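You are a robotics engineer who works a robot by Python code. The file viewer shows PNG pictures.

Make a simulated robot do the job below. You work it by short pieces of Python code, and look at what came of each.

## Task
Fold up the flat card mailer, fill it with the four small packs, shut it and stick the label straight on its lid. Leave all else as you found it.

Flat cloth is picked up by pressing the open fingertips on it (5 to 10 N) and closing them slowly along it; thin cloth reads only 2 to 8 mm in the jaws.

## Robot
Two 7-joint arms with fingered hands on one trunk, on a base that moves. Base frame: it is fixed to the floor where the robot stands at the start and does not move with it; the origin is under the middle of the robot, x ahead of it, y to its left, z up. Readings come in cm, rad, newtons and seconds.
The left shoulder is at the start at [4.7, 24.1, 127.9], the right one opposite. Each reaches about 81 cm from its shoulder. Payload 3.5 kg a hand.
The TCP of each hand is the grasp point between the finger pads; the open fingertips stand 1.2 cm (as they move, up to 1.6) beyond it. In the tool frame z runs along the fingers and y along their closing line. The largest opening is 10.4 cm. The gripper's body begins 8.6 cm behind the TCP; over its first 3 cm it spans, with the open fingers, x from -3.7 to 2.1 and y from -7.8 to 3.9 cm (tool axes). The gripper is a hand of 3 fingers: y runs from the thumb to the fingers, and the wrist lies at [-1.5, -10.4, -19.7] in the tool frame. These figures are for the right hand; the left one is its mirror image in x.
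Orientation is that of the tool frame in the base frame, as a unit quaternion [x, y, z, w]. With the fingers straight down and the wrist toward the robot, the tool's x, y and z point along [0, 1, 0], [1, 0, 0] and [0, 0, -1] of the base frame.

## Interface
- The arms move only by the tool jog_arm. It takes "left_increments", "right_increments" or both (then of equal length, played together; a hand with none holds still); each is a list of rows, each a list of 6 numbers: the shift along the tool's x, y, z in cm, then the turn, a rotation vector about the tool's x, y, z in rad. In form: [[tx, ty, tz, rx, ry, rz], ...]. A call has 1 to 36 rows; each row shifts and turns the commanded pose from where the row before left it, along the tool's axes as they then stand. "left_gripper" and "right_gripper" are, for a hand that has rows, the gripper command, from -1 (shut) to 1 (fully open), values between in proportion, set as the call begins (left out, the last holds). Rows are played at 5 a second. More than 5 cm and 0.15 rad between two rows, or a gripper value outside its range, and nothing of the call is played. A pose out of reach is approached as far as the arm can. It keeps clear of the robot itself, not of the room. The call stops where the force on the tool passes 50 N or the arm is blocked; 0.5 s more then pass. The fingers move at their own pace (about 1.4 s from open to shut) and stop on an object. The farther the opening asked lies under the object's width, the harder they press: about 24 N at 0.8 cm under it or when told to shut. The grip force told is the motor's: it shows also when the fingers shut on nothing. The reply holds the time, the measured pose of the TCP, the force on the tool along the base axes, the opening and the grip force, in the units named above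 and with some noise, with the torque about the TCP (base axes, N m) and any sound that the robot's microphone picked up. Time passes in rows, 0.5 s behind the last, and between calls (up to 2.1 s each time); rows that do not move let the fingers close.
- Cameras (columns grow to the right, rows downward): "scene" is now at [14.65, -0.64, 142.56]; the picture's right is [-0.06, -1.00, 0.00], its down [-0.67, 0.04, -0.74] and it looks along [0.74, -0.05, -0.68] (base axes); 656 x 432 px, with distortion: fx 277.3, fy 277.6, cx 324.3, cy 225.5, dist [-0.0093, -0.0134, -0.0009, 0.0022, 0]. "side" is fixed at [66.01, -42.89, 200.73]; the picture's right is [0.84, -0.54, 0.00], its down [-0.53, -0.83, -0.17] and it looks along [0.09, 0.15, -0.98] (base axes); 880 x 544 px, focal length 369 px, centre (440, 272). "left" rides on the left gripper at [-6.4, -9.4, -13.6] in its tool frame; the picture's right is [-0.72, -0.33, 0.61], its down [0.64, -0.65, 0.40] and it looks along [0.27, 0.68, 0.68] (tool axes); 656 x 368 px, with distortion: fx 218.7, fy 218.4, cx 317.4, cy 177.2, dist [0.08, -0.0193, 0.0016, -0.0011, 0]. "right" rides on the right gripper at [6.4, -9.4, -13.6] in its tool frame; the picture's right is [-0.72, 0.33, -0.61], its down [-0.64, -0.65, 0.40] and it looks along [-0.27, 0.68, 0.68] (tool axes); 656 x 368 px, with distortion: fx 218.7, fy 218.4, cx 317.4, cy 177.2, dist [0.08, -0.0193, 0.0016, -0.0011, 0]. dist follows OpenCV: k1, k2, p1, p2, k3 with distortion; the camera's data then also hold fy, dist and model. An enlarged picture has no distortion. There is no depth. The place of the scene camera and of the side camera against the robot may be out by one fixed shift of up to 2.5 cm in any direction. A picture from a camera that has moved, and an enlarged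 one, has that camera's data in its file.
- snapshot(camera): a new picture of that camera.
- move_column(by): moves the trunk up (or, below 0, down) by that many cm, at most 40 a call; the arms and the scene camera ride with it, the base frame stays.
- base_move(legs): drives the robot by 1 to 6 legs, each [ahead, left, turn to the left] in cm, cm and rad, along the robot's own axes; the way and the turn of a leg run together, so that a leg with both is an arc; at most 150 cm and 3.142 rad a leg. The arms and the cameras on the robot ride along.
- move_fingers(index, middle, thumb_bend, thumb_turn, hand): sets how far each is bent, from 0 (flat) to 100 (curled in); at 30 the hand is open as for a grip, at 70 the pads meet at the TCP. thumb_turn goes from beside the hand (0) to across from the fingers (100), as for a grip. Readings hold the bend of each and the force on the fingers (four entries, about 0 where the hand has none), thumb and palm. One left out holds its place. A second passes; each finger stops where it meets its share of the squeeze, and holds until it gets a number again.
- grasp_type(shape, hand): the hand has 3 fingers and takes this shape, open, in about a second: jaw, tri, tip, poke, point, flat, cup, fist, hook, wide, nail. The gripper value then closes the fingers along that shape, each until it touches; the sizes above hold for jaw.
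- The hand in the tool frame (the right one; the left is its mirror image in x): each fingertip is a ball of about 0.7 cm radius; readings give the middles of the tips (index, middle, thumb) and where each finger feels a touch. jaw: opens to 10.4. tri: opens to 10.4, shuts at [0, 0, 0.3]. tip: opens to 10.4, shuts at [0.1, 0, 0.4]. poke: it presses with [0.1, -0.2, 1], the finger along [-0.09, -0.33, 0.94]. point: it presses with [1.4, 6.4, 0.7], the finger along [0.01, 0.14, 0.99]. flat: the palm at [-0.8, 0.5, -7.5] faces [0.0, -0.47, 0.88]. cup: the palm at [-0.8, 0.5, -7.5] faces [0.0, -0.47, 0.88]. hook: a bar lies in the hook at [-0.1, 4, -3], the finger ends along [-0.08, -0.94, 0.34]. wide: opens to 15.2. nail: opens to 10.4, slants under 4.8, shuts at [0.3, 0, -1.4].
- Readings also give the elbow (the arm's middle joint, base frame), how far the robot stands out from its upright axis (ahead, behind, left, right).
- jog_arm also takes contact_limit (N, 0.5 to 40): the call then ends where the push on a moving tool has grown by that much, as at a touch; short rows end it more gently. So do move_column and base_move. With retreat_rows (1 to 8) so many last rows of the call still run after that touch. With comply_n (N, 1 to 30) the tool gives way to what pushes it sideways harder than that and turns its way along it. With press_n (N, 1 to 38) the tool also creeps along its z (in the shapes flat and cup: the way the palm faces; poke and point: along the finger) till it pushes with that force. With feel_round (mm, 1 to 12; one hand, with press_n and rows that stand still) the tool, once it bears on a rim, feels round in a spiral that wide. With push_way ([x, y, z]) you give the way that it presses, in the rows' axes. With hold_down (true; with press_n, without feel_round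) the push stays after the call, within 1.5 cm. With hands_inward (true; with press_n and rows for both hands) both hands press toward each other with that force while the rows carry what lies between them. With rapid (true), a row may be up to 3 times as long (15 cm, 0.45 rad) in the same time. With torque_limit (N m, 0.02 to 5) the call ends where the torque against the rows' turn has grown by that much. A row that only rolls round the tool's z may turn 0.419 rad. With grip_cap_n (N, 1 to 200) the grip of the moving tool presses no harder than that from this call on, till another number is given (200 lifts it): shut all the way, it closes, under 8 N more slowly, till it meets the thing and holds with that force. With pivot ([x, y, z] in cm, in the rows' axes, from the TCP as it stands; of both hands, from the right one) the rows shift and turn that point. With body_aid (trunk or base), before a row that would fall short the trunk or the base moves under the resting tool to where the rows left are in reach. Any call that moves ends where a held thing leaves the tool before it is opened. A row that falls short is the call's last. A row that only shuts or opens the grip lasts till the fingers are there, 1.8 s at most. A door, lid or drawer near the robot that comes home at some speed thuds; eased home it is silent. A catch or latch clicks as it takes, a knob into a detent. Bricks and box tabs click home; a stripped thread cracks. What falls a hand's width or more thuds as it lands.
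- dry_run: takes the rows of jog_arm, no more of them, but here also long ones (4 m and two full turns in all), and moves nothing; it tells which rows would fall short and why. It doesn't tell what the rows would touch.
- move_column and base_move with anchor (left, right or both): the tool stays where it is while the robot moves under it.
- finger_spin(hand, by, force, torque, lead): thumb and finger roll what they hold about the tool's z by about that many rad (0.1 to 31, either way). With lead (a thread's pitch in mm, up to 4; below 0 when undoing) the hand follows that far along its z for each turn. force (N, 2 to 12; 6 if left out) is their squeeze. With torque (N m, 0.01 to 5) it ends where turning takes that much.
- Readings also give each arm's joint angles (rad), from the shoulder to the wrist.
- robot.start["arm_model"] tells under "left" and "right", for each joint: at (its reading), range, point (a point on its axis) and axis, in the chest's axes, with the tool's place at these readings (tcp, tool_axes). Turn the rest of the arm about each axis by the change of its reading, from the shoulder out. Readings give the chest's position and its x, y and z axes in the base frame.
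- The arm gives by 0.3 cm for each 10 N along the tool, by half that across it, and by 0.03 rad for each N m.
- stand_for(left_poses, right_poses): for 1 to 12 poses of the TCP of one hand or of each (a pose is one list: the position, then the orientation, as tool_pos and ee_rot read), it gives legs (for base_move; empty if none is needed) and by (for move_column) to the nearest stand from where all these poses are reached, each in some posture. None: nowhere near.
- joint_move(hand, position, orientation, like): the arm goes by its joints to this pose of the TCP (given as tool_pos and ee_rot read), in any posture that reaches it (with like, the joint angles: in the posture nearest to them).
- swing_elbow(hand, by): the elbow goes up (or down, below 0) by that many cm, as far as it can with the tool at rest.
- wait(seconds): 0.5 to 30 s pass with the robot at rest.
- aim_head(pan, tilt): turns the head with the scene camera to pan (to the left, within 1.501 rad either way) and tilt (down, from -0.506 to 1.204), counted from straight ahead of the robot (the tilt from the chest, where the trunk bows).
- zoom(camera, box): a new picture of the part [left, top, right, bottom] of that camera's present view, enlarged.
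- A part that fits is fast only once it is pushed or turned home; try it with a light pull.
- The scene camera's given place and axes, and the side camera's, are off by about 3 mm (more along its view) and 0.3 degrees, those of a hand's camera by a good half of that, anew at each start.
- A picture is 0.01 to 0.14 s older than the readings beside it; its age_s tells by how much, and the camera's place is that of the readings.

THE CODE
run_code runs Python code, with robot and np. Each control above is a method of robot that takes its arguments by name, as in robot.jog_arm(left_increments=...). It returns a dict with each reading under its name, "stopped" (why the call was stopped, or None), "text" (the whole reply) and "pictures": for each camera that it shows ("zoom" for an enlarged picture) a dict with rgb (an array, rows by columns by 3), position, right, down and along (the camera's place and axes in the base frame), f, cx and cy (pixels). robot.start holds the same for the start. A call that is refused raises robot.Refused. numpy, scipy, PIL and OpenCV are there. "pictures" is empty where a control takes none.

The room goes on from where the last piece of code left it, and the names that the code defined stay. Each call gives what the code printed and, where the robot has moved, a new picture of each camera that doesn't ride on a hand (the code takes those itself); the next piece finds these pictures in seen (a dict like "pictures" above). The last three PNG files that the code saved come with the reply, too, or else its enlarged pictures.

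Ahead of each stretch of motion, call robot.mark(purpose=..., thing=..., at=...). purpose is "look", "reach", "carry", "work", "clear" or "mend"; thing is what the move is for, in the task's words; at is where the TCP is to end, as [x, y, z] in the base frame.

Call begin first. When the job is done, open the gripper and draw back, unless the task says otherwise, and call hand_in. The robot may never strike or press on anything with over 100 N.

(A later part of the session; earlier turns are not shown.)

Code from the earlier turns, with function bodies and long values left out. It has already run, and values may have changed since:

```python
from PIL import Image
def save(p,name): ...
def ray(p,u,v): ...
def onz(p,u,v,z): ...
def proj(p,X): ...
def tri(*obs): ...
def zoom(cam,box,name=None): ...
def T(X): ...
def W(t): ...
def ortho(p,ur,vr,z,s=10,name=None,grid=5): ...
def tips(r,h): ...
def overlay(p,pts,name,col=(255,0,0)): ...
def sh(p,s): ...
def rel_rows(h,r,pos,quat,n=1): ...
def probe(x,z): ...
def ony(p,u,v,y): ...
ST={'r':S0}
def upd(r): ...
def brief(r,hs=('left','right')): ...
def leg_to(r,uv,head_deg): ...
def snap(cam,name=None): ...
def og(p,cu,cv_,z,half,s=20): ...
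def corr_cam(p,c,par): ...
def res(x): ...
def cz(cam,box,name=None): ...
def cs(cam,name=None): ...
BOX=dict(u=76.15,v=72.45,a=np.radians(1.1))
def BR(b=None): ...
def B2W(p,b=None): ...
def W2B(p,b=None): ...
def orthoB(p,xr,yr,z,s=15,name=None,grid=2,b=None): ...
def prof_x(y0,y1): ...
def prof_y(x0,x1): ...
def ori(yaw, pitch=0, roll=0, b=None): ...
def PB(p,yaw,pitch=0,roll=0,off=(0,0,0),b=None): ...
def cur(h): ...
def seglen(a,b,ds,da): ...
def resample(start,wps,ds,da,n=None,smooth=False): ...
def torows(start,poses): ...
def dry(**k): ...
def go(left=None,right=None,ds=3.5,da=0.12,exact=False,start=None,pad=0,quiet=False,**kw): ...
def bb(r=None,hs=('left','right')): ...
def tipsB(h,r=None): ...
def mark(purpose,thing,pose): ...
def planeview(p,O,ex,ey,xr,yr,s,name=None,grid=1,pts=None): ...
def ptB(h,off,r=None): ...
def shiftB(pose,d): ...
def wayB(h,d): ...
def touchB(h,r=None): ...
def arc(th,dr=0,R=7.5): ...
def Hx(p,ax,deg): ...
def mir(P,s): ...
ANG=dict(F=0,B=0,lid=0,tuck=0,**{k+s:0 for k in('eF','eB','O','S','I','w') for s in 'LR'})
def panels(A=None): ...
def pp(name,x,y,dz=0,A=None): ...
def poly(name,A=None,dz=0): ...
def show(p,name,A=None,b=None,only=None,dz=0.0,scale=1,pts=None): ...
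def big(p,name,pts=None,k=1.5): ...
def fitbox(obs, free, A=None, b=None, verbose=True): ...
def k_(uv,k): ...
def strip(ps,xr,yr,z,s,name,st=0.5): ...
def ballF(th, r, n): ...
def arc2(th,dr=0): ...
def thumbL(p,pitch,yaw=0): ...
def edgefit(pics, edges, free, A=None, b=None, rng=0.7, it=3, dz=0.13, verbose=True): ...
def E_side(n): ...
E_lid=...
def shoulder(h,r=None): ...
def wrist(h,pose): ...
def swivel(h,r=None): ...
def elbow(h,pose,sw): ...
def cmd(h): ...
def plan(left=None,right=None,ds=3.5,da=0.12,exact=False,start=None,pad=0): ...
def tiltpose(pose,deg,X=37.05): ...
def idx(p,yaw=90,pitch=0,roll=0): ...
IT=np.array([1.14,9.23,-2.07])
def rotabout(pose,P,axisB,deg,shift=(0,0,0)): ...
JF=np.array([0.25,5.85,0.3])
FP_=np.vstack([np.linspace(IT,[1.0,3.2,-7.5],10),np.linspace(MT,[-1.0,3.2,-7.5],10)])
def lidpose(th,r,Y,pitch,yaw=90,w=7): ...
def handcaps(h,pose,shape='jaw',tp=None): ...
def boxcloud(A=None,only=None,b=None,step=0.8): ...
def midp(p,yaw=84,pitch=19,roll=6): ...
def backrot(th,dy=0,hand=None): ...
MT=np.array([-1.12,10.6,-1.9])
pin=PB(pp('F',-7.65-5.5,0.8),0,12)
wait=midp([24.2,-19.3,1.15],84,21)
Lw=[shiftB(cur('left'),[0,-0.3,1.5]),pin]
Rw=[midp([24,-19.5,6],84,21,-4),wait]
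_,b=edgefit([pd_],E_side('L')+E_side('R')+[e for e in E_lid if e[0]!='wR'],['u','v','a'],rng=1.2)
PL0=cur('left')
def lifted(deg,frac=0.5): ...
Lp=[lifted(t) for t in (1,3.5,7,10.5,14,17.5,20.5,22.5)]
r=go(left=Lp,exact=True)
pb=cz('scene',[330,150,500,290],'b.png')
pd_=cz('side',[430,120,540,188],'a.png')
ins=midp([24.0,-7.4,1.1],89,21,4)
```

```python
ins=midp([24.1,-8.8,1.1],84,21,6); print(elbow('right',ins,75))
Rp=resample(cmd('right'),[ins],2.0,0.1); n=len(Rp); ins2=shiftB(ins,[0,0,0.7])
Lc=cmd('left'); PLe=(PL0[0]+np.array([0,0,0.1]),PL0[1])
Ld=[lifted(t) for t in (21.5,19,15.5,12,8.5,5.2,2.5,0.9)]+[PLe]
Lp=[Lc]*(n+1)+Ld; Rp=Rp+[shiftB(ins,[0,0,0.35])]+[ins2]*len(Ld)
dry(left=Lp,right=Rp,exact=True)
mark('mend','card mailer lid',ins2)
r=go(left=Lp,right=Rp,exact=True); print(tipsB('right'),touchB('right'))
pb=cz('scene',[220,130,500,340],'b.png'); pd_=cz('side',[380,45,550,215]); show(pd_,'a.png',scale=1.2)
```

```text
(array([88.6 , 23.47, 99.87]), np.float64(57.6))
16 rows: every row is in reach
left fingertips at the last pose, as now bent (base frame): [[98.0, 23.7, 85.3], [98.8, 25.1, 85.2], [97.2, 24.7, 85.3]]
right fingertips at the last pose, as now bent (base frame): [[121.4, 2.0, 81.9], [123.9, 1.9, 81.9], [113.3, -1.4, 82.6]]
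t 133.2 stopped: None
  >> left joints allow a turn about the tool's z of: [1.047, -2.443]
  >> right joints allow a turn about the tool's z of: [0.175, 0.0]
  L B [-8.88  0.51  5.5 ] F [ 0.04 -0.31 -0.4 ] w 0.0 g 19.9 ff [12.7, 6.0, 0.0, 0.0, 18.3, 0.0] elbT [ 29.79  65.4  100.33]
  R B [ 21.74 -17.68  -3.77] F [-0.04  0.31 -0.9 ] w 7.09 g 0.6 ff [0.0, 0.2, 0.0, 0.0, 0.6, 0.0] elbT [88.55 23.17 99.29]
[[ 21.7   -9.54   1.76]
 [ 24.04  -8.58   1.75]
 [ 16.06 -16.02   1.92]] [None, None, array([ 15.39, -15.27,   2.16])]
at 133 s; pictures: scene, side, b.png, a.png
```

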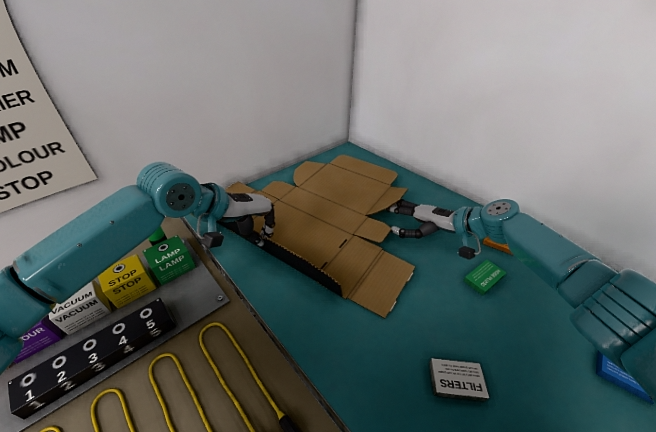

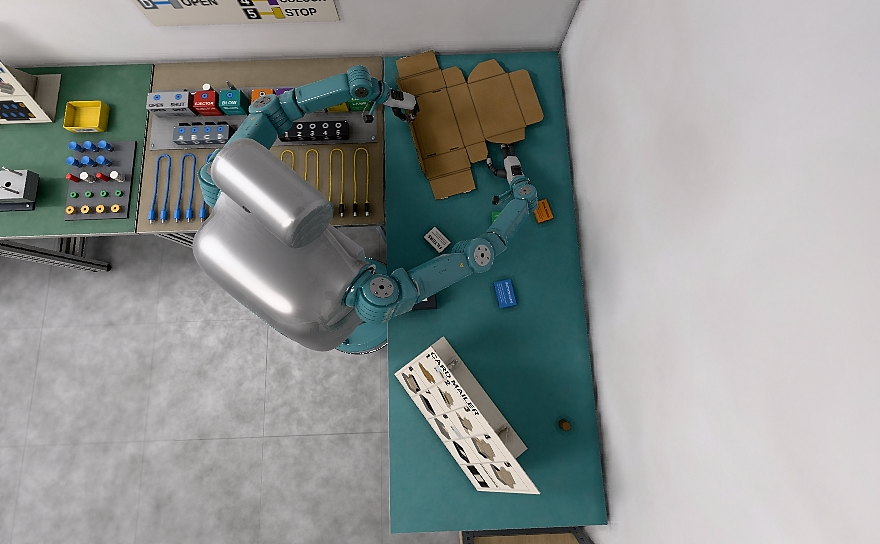

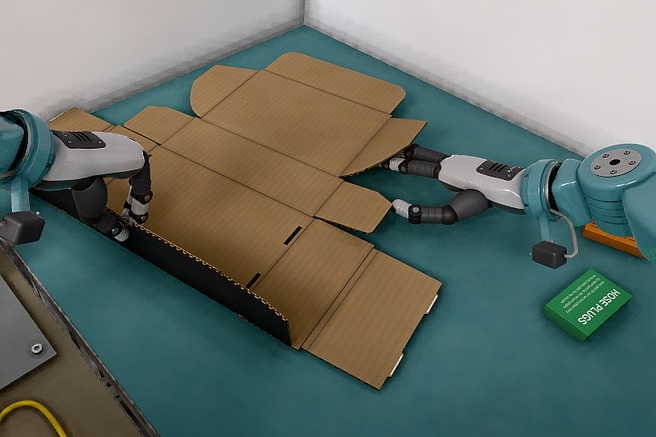

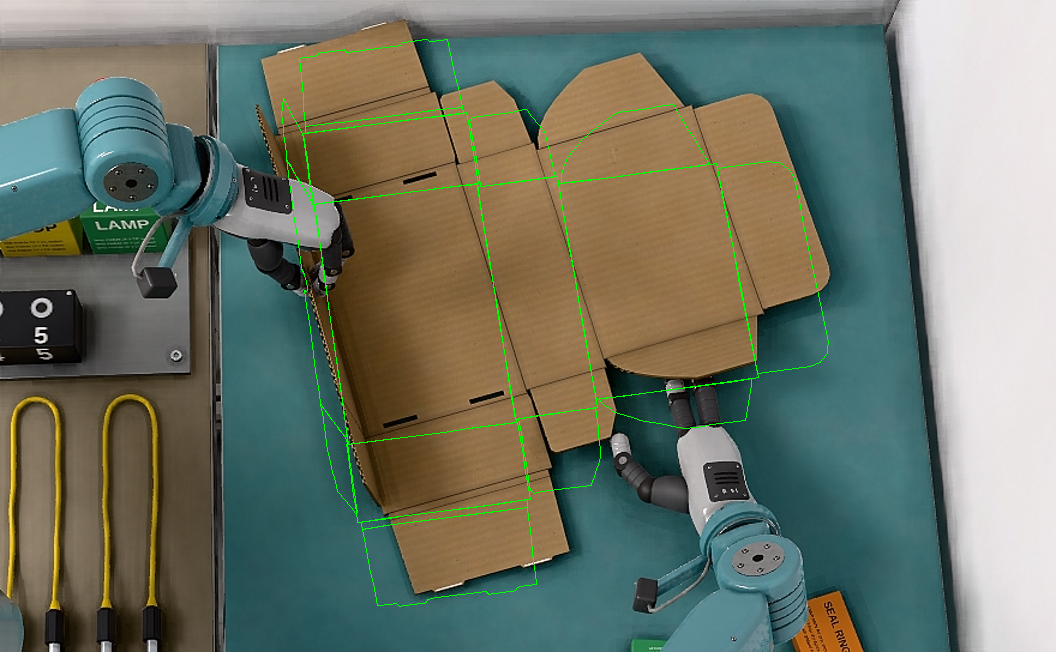

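```python
bf=dict(u=77.0,v=73.0,a=np.radians(4.0))
wait=PB([24.2,-19.0,1.15],86,21,6,off=MT,b=bf); print(T(wait[0]+wait[1].apply(MT)),elbow('right',wait,75))
Lc=cmd('left'); Lt=PB([-9.0,0.7,5.9],-9,12,b=bf); print(T(Lc[0]),T(Lt[0]))
Rp=resample(cmd('right'),[wait],2.5,0.1); n=len(Rp)
Lp=[Lc]*2+resample(Lc,[Lt],1,0.035); Rp+=[wait]*(len(Lp)-n)
mark('mend','card mailer',Lt)
r=go(left=Lp,right=Rp,exact=True,grip_cap_n=200); print(tipsB('right'),touchB('right'),swivel('right'))
pd_=cz('side',[380,45,550,215]); show(pd_,'a.png',scale=1.2,b=bf)
```

```text
[102.47  55.73  81.15] (array([90.58,  6.76, 97.45]), np.float64(50.2))
[69.12 73.58 85.6 ] [67.97 73.07 85.9 ]
t 135.7 stopped: None
  >> left joints allow a turn about the tool's z of: [1.047, -2.967]
  >> right joints allow a turn about the tool's z of: [0.175, -0.873]
  L B [-9.8   0.26  5.78] F [ 0.05  0.13 -0.3 ] w 0.0 g 23.8 ff [15.2, 7.2, 0.0, 0.1, 22.9, 0.1] elbT [28.17 65.15 99.61]
  R B [ 19.09 -30.55  -4.33] F [0.15 0.62 0.5 ] w 8.18 g 0.2 ff [0.1, 0.0, 0.0, 0.0, 0.1, 0.0] elbT [91.64  6.78 99.26]
[[ 19.29 -22.42   1.2 ]
 [ 21.66 -21.52   1.19]
 [ 12.72 -29.64   1.81]] [] 83.03395667020143
at 136 s; pictures: scene, side, a.png
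```

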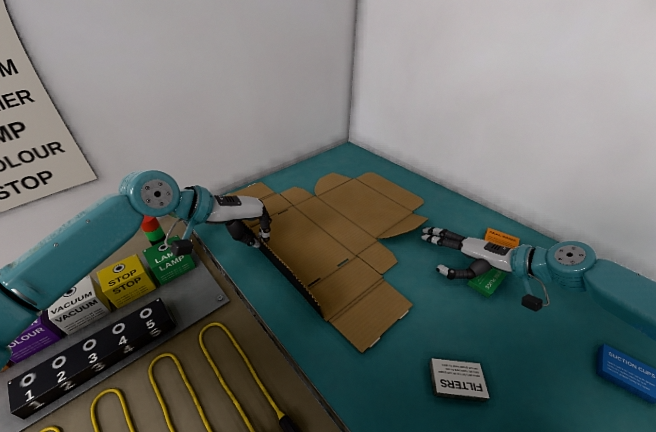

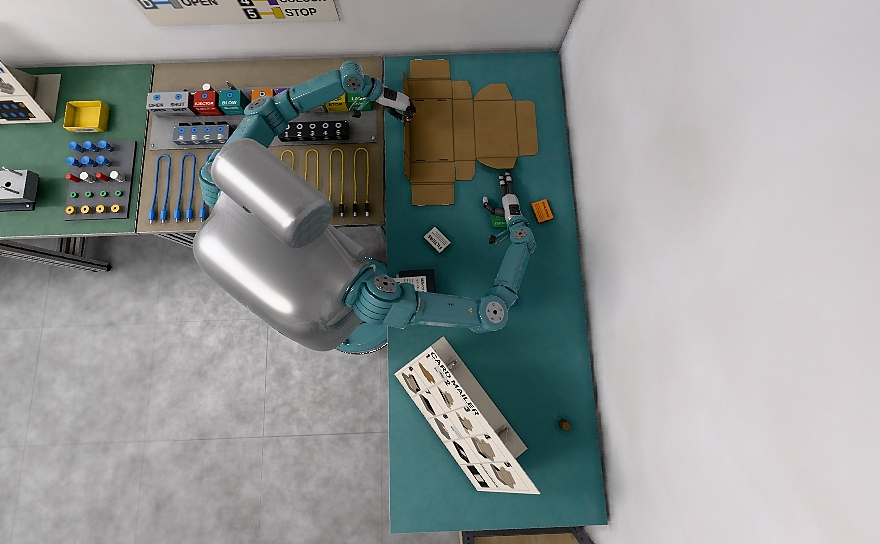

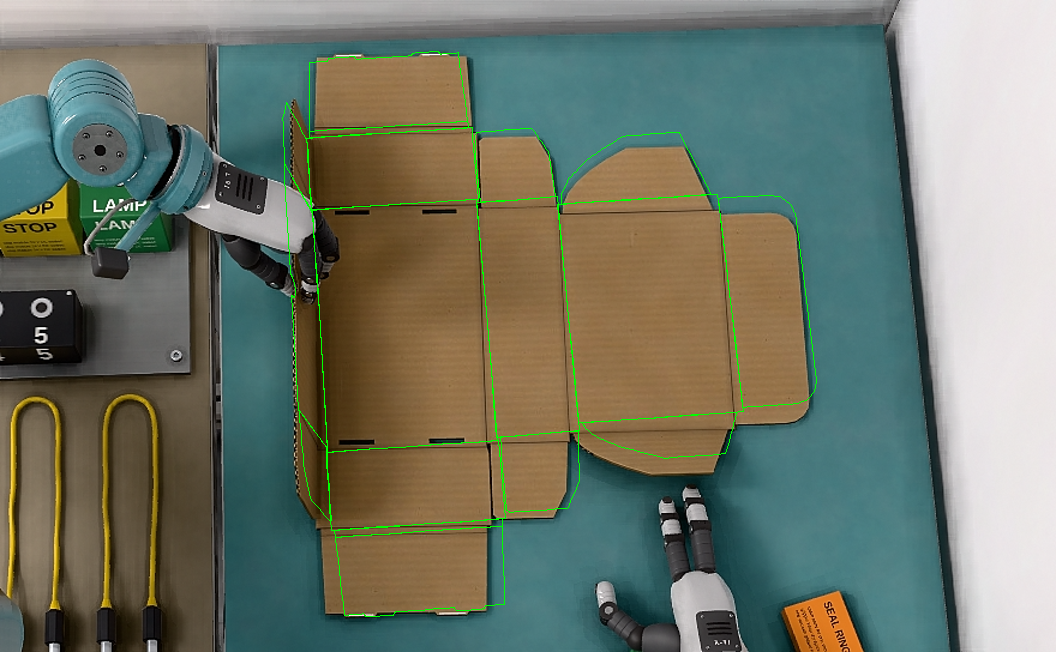

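```python
import inspect
pd_=cz('side',[380,45,550,215])
res=edgefit([pd_],E_side('L')+E_side('R')+[e for e in E_lid if e[0]!='wR'],['u','v','a'],b=dict(u=76.8,v=72.5,a=np.radians(1.5)),rng=1.5)
print(res)
```

```text
{'u': 76.51, 'v': 72.64, 'a': 1.49} n 112 med 0.03
({'F': 75, 'B': 1, 'lid': -1, 'tuck': 0, 'eFL': 0, 'eFR': 0, 'eBL': 0, 'eBR': 0, 'OL': 0, 'OR': 0, 'SL': 0, 'SR': 0, 'IL': 0, 'IR': 0, 'wL': 0, 'wR': 32}, {'u': np.float64(76.5125018304567), 'v': np.float64(72.63555863565419), 'a': np.float64(0.025991024584198788)})
at 136 s; pictures: 360_zoom.png
```

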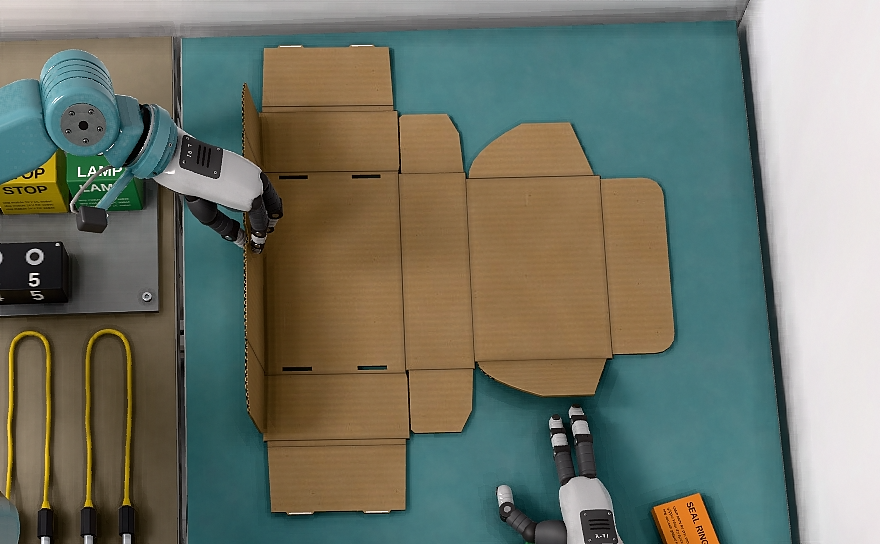

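```python
BOX.update(res[1])
ps=cs('scene'); pr=cs('right'); psd=cs('side')
show(ps,'a.png',scale=2); show(pr,'b.png',scale=2)
Image.fromarray(np.asarray(psd['rgb']).astype(np.uint8)).save('c.png')
bb(); print(tipsB('left'),tipsB('right'))
for h in ('left','right'): print(h,'sh',W2B(shoulder(h)),'wr',W2B(wrist(h,cur(h))),'D',np.linalg.norm(shoulder(h)-wrist(h,cur(h))),'sw',swivel(h))
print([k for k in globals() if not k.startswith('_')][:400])
```

```text
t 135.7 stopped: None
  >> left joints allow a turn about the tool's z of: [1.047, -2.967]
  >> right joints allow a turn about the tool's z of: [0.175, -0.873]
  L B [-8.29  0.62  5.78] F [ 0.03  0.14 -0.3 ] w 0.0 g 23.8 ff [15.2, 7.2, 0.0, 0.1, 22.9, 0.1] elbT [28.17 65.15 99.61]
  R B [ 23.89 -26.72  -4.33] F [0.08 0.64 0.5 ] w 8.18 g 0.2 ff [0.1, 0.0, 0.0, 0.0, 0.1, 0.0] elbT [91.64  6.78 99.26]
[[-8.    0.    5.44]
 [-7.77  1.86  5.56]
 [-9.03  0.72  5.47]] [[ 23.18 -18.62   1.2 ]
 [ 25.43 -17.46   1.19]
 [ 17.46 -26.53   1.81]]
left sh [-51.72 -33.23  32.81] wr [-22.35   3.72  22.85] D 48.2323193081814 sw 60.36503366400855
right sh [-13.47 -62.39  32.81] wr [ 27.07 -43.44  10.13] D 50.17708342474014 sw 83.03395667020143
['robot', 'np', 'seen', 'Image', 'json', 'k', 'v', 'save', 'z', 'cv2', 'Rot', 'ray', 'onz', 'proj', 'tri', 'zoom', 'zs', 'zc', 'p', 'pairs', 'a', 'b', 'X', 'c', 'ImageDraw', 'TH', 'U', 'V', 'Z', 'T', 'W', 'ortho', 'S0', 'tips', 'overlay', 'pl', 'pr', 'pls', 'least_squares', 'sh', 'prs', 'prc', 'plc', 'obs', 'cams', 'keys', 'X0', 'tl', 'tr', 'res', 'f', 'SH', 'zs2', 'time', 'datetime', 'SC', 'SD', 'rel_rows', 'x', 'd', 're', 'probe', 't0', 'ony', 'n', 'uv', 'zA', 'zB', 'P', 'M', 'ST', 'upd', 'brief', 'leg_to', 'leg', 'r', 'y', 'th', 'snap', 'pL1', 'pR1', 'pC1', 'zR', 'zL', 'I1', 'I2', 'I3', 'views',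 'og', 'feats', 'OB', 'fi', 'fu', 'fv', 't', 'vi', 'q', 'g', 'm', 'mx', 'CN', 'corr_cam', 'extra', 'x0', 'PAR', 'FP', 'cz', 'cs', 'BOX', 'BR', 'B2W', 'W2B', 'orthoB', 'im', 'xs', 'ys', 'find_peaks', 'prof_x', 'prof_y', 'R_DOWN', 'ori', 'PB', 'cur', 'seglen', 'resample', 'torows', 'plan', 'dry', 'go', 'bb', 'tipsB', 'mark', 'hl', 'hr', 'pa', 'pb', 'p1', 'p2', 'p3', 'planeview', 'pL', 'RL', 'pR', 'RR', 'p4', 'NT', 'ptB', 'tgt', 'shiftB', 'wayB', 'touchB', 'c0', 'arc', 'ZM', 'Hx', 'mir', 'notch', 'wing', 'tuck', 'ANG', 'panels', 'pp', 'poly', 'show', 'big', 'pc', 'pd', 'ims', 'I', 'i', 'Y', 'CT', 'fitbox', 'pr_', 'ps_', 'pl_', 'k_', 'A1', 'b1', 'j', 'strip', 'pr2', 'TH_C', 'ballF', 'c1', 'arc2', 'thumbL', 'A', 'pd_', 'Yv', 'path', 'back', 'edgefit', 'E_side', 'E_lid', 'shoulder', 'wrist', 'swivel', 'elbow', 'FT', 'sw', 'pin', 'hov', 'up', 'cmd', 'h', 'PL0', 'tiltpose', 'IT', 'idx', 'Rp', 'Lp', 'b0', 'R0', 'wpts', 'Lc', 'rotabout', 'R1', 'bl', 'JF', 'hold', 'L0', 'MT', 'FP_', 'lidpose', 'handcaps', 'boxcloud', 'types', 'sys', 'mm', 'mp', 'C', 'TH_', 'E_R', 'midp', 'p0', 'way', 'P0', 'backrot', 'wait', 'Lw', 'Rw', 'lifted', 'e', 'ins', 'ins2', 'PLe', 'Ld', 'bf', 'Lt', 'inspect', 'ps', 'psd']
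at 136 s; pictures: a.png, b.png, c.png
```

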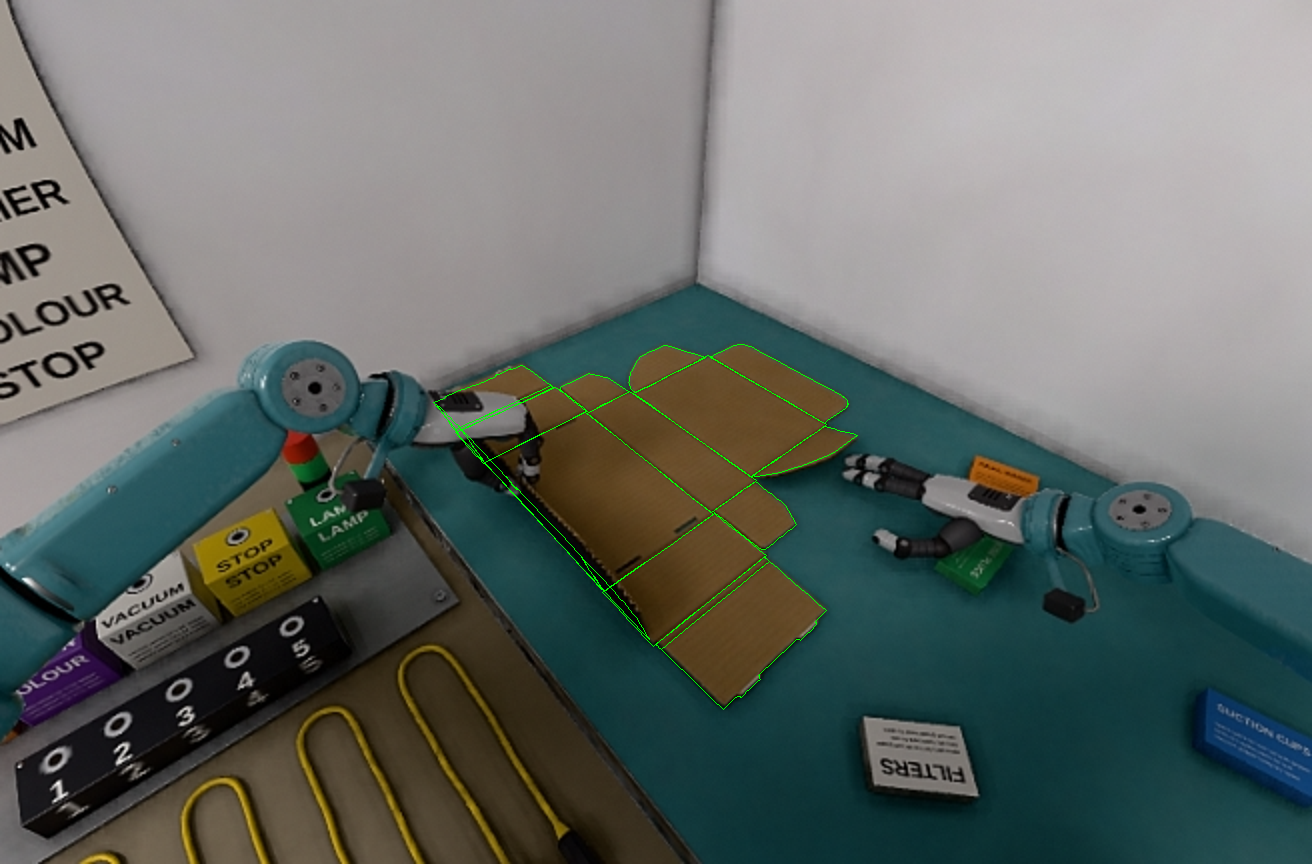

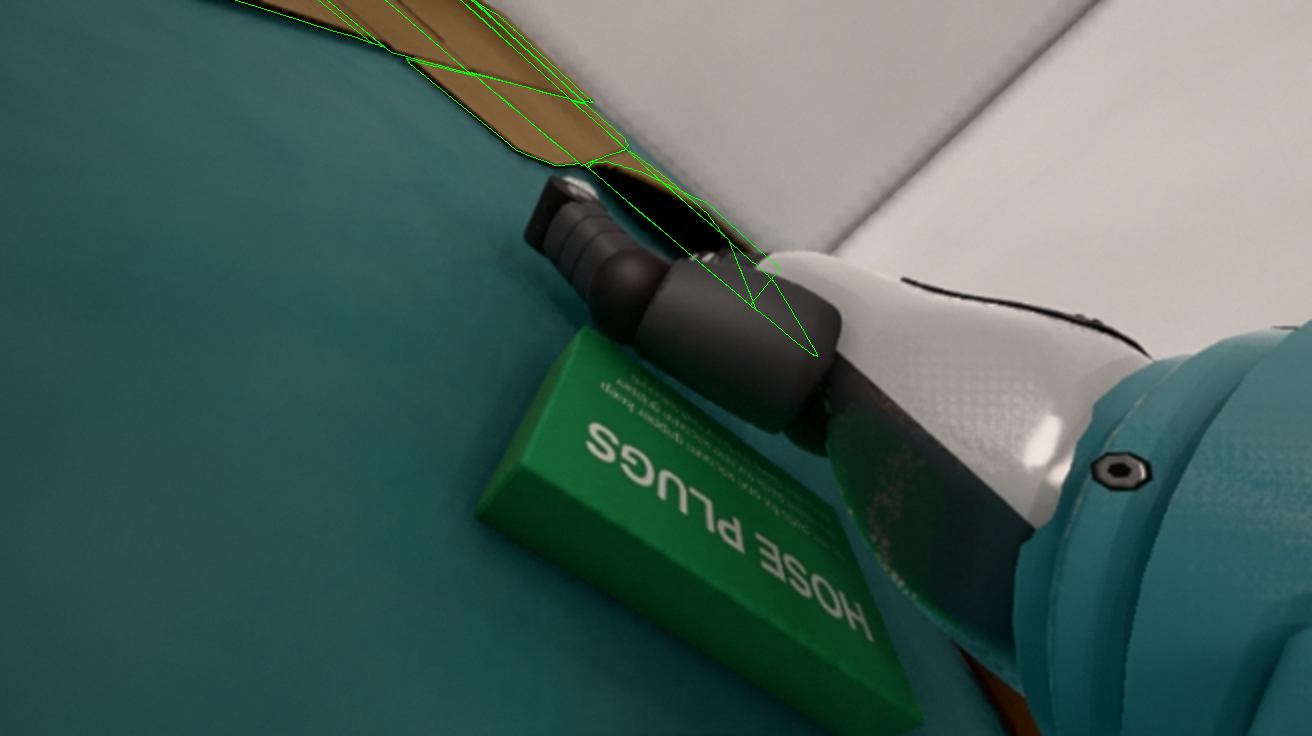

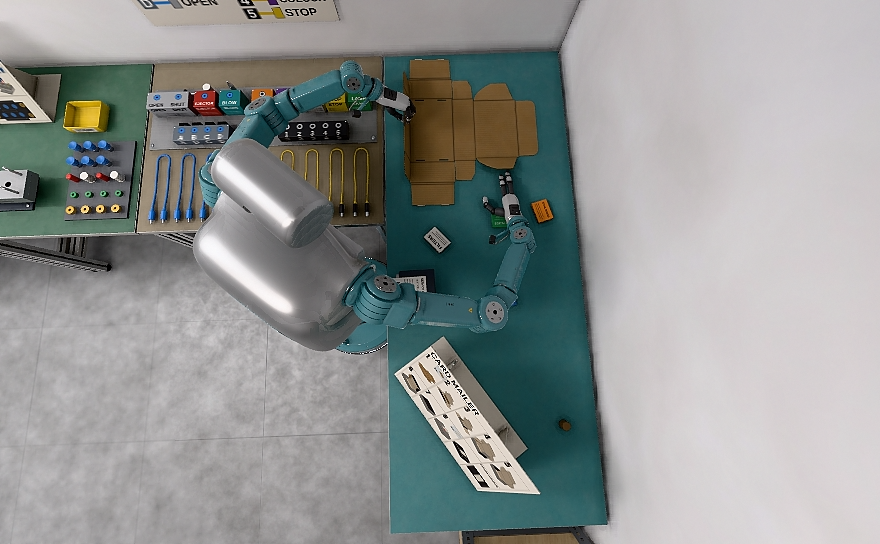

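```python
hold=PB([-3.7,1.5,1.35],0,-5,off=JF)
print(W2B(hold[0])); dry(left=[hold],ds=0.6)
mark('work','mailer: hold the base down',hold)
r=go(left=[hold],ds=0.6,left_gripper=1)
print(tipsB('left'))
r=upd(robot.jog_arm(left_increments=[[0]*6]*5,press_n=30,hold_down=True,push_way=wayB('left',[0,0,-1]))); bb(r)
print(tipsB('left'))
pd_=cz('side',[380,45,550,215])
res=edgefit([pd_],E_side('L')+E_side('R')+[e for e in E_lid if e[0]!='wR'],['u','v','a'],rng=0.8)
```

```text
[-9.5   1.25  2.16]
7 rows: every row is in reach
left fingertips at the last pose, as now bent (base frame): [[96.2, 24.9, 81.7], [97.1, 26.6, 81.8], [95.5, 26.0, 82.0]]
t 137.6 stopped: None
  >> left joints allow a turn about the tool's z of: [0.698, -2.269]
  L B [-9.57  1.33  2.27] F [ 1.24 -0.3   0.  ] w 9.73 g 0.0 ff [0.1, 0.0, 0.1, 0.0, 0.0, 0.1] elbT [ 31.61  65.65 101.47]
  R B [ 23.89 -26.71  -4.3 ] F [ 0.69 -0.17  0.3 ] w 7.06 g 0.1 ff [0.0, 0.1, 0.0, 0.0, 0.1, 0.0] elbT [91.64  6.78 99.26]
[[ -3.9    0.71   1.56]
 [ -3.84   2.46   1.35]
 [-15.4    1.27   2.54]]
t 139.1 stopped: None
  >> left joints allow a turn about the tool's z of: [0.698, -2.269]
  L B [-9.17  1.4   1.57] F [-7.45 -1.03 26.  ] w 9.43 g 0.0 ff [0.1, 25.5, 0.0, 0.0, 0.0, 0.0] elbT [ 31.18  65.22 100.41]
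  R B [ 23.77 -26.75  -4.16] F [-0.24  0.2   0.2 ] w 7.01 g 0.0 ff [0.0, 0.0, 0.1, 0.1, 0.1, 0.0] elbT [91.64  6.78 99.26]
[[ -3.59   0.91   1.01]
 [ -3.71   2.44   1.2 ]
 [-15.     1.4    1.57]]
{'u': 76.58, 'v': 72.67, 'a': 1.38} n 112 med 0.031
at 139 s; pictures: scene, side, 369_zoom.png
```

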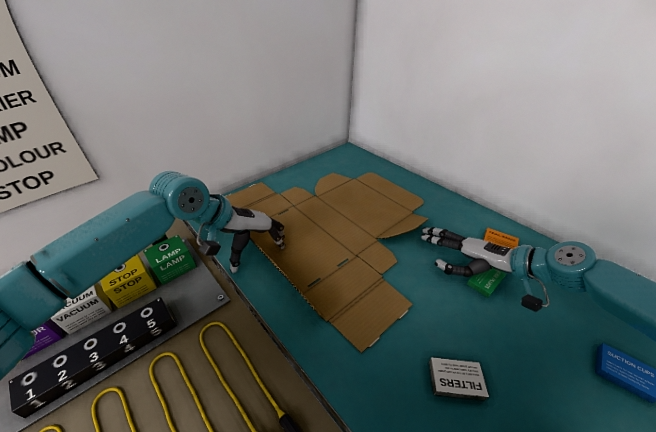

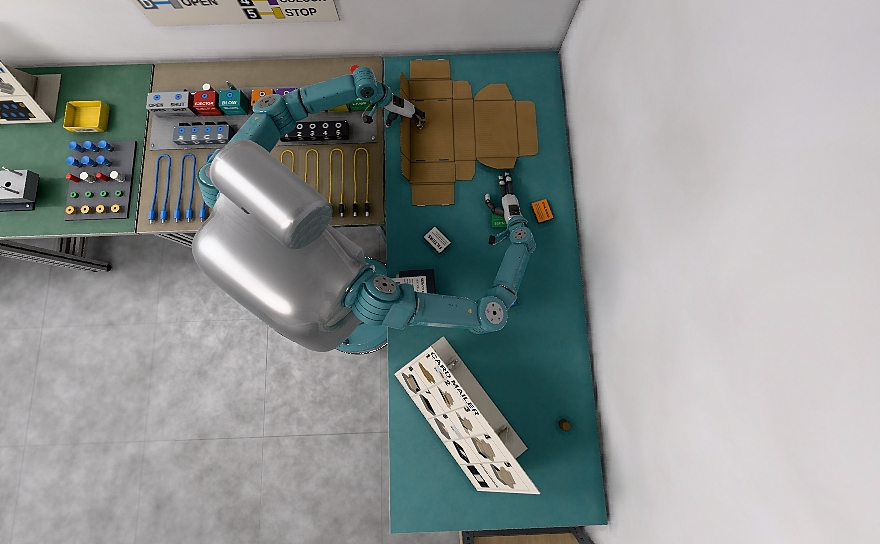

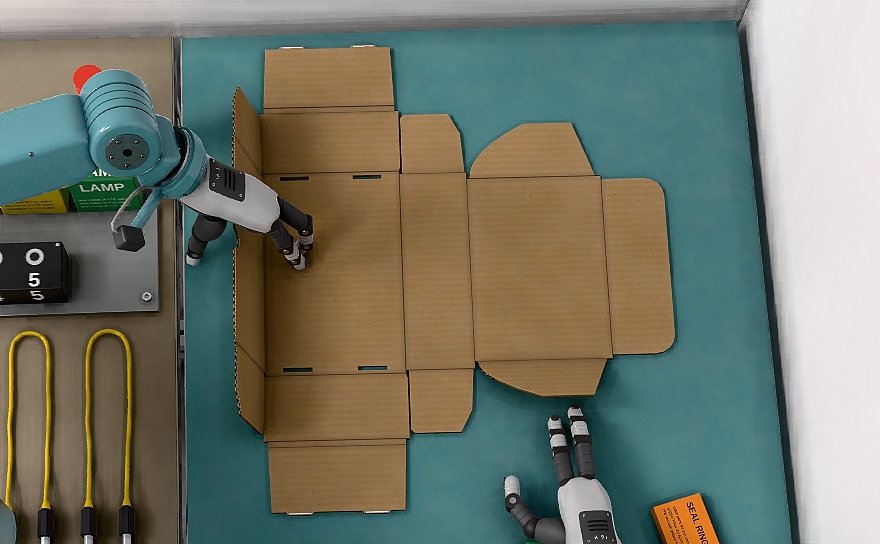

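```python
BOX.update(res[1]); r=ST['r']
print(r['right_fingertips'],r['right_bend'],tipsB('right'))
R=BR().inv()*cur('right')[1]; print('axes in box',R.as_matrix().T.round(2))
ps=cs('scene'); 
for F in (65,70,75):
    A=dict(ANG,F=F); print(F, proj(pd_,B2W(poly('F',A)[[2,-1]])).round(0))
ins=[midp([24.6,-13,1.1],86,21,6),midp([24.3,-7.2,1.1],86,21,6)]
dry(right=ins,ds=1.2)
for p in ins:
    print('thumb',W2B(p[0]+p[1].apply(r['right_fingertips'][2])),'idx',W2B(p[0]+p[1].apply(r['right_fingertips'][0])),elbow('right',p,83))
    print([(W2B(c).round(1).tolist(),rr) for c,rr in handcaps('right',p)])
```

```text
[[1.14, 9.52, -2.18], [-1.12, 10.65, -1.98], [6.33, 3.18, -4.85]] [0.0, 0.0, 89.0, 17.0] [[ 23.   -18.66   1.4 ]
 [ 25.25 -17.5    1.4 ]
 [ 17.98 -25.63   2.1 ]]
axes in box [[-1.   -0.02  0.1 ]
 [ 0.02  0.93  0.36]
 [-0.1   0.36 -0.93]]
65 [[226. 138.]
 [228. 343.]]
70 [[232. 136.]
 [233. 342.]]
75 [[238. 134.]
 [239. 341.]]
9 rows: every row is in reach
right fingertips at the last pose, as now bent (base frame): [[118.3, 1.0, 81.2], [120.7, 0.7, 81.2], [110.2, -1.8, 81.9]]
thumb [ 16.94 -20.74   1.91] idx [ 22.3  -14.04   1.19] (array([91.69, 10.14, 99.26]), np.float64(50.6))
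[([22.5, -21.9, 3.9], 1.2), ([24.4, -21.9, 3.7], 1.2), ([23.4, -25.1, 4.5], 2.3), ([23.7, -28.1, 5.3], 2.5), ([23.9, -30.5, 6.0], 2.7), ([24.4, -33.3, 6.8], 3.6), ([24.9, -36.1, 8.3], 3.8), ([25.0, -39.0, 10.1], 4.8), ([16.8, -36.2, 5.9], 2.2), ([20.3, -34.9, 7.0], 1.3)]
thumb [ 16.64 -14.94   1.91] idx [22.   -8.24  1.19] (array([91.07, 16.14, 99.6 ]), np.float64(53.4))
[([22.2, -16.1, 3.9], 1.2), ([24.1, -16.1, 3.7], 1.2), ([23.1, -19.3, 4.5], 2.3), ([23.4, -22.3, 5.3], 2.5), ([23.6, -24.7, 6.0], 2.7), ([24.1, -27.5, 6.8], 3.6), ([24.6, -30.3, 8.3], 3.8), ([24.7, -33.2, 10.1], 4.8), ([16.5, -30.4, 5.9], 2.2), ([20.0, -29.1, 7.0], 1.3)]
at 141 s; pictures: scene, side
```

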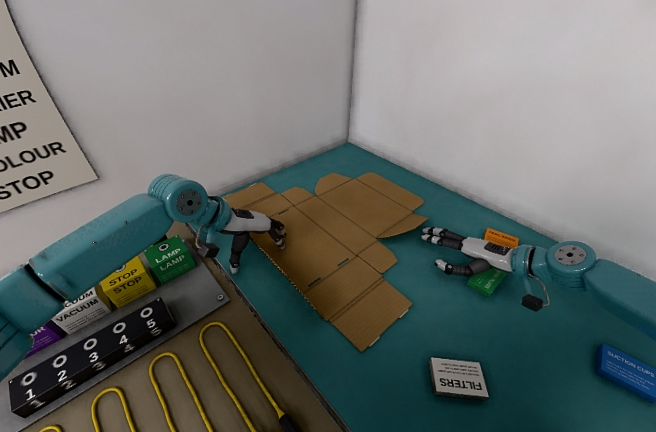

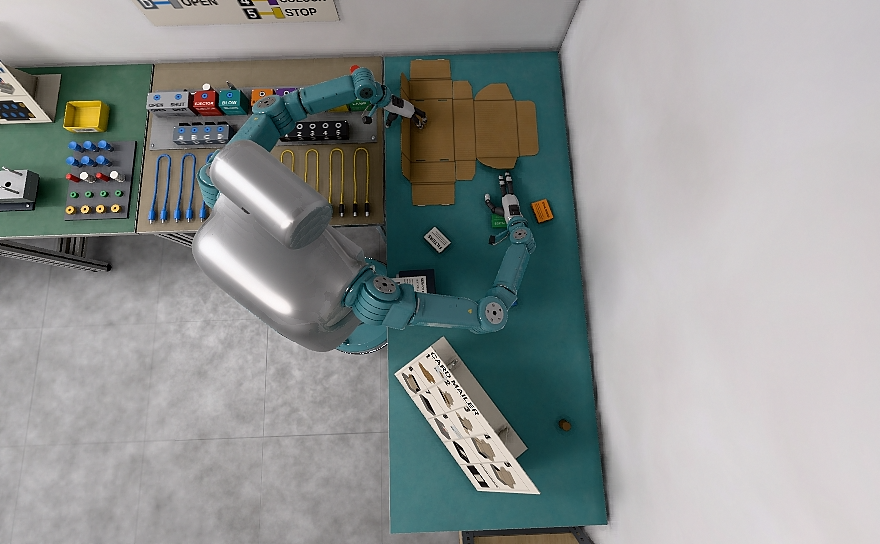

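```python
mark('reach','mailer: get under the lid to raise the back wall',ins[-1])
r=go(right=ins,ds=1.0,contact_limit=9)
print(tipsB('right'),touchB('right'))
pd_=cz('side',[380,45,550,215]); pr=cs('right','b.png')
pc=cz('scene',[220,150,480,360])
edgefit([pd_],E_side('L')+E_side('R'),['u','v','a'],rng=0.8)
big(pd_,'a.png') if False else None
Image.fromarray(np.asarray(pd_['rgb']).astype(np.uint8)).save('a.png'); Image.fromarray(np.asarray(pc['rgb']).astype(np.uint8)).save('c.png')
```

```text
t 146.0 stopped: None
  >> right joints allow a turn about the tool's z of: [0.0, -0.524]
  L B [-8.53  1.38  1.43] F [ 5.6   2.72 27.7 ] w 9.54 g 0.1 ff [0.1, 28.3, 0.0, 0.0, 0.1, 0.1] elbT [ 31.18  65.18 100.12]
  R B [ 22.27 -16.39  -4.25] F [-0.19 -1.41 -2.  ] w 7.04 g 1.3 ff [0.0, 2.6, 0.1, 0.0, 0.1, 0.0] elbT [90.41 15.86 98.47]
[[ 21.85  -8.54   1.22]
 [ 24.2   -7.33   1.14]
 [ 16.54 -15.     1.98]] [None, array([ 24.09, -11.11,   3.84]), None]
{'u': 76.68, 'v': 72.72, 'a': 1.39} n 54 med 0.026
at 146 s; pictures: scene, side, b.png, a.png, c.png
```

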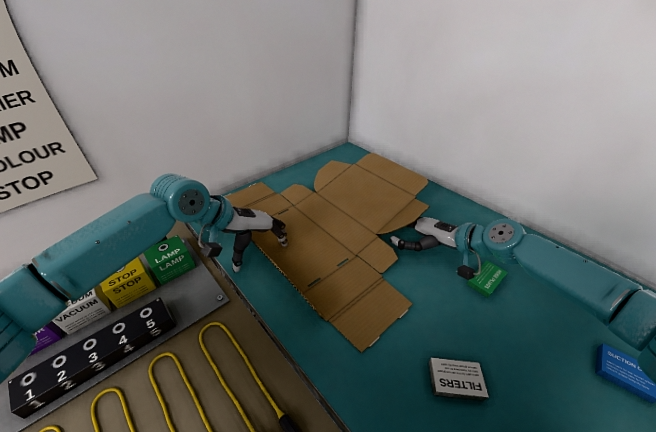

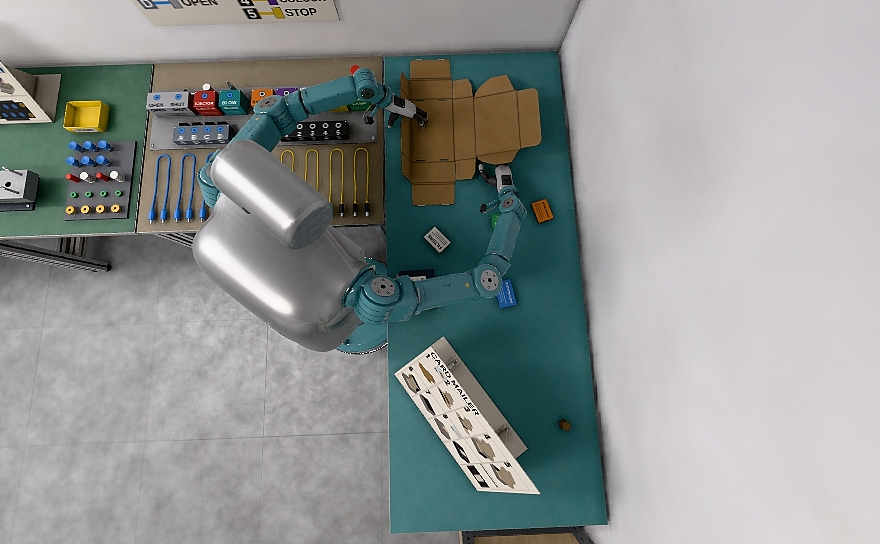

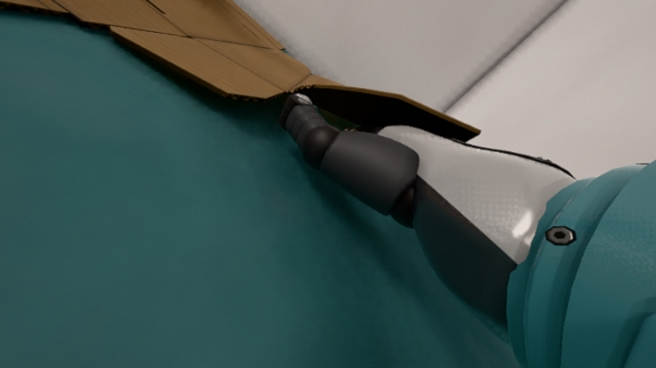

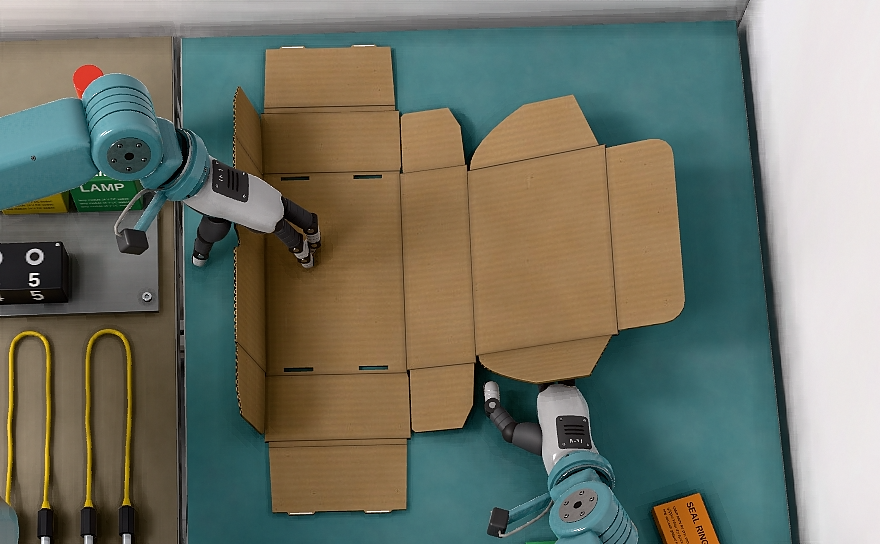

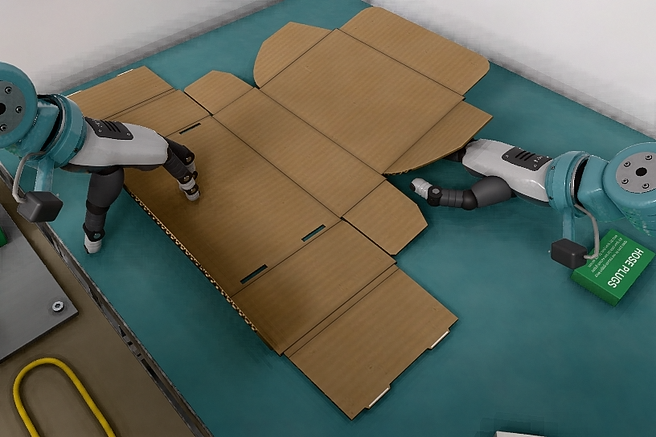

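```python
BOX.update(u=76.68,v=72.72,a=np.radians(1.39))
print(FP_); print(robot.start['arm_model']['right'])
from matplotlib.path import Path as _P
```

```text
[[ 1.14  9.23 -2.07]
 [ 1.12  8.56 -2.67]
 [ 1.11  7.89 -3.28]
 [ 1.09  7.22 -3.88]
 [ 1.08  6.55 -4.48]
 [ 1.06  5.88 -5.09]
 [ 1.05  5.21 -5.69]
 [ 1.03  4.54 -6.29]
 [ 1.02  3.87 -6.9 ]
 [ 1.    3.2  -7.5 ]
 [-1.07 10.5  -1.85]
 [-1.06  9.69 -2.48]
 [-1.05  8.88 -3.11]
 [-1.05  8.07 -3.73]
 [-1.04  7.26 -4.36]
 [-1.03  6.44 -4.99]
 [-1.02  5.63 -5.62]
 [-1.02  4.82 -6.24]
 [-1.01  4.01 -6.87]
 [-1.    3.2  -7.5 ]]
{'at': [0.31276, 0.09826, -0.49131, 1.97135, -0.10751, -1.56539, 0.48939], 'range': [[-1.15192, 2.96706], [-0.40143, 2.56563], [-2.56563, 2.56563], [0.03491, 2.51327], [-2.86234, 2.86234], [-2.00713, 2.00713], [-3.00197, 3.00197]], 'point': [[2.0, -17.35, 0.0], [2.0, -24.05, 0.0], [4.77, -24.94, -8.57], [13.69, -25.66, -27.91], [21.39, -21.2, -25.0], [34.0, -12.29, -14.05], [37.63, -12.29, -18.19]], 'axis': [[0.0, -1.0, 0.0], [-0.9515, 0.0, -0.3077], [0.3062, -0.0981, -0.9469], [0.4223, -0.8774, 0.2275], [0.6663, 0.4707, 0.5784], [0.3539, -0.8823, 0.3103], [0.66, 0.0005, -0.7513]], 'slides': [False, False, False, False, False, False, False], 'tcp': [45.89, -10.77, -32.94], 'tool_axes': [[-0.0008, 1.0, 0.0], [0.9972, 0.0008, 0.075], [0.075, 0.0, -0.9972]]}
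at 146 s; pictures: none, as the robot has not moved
```

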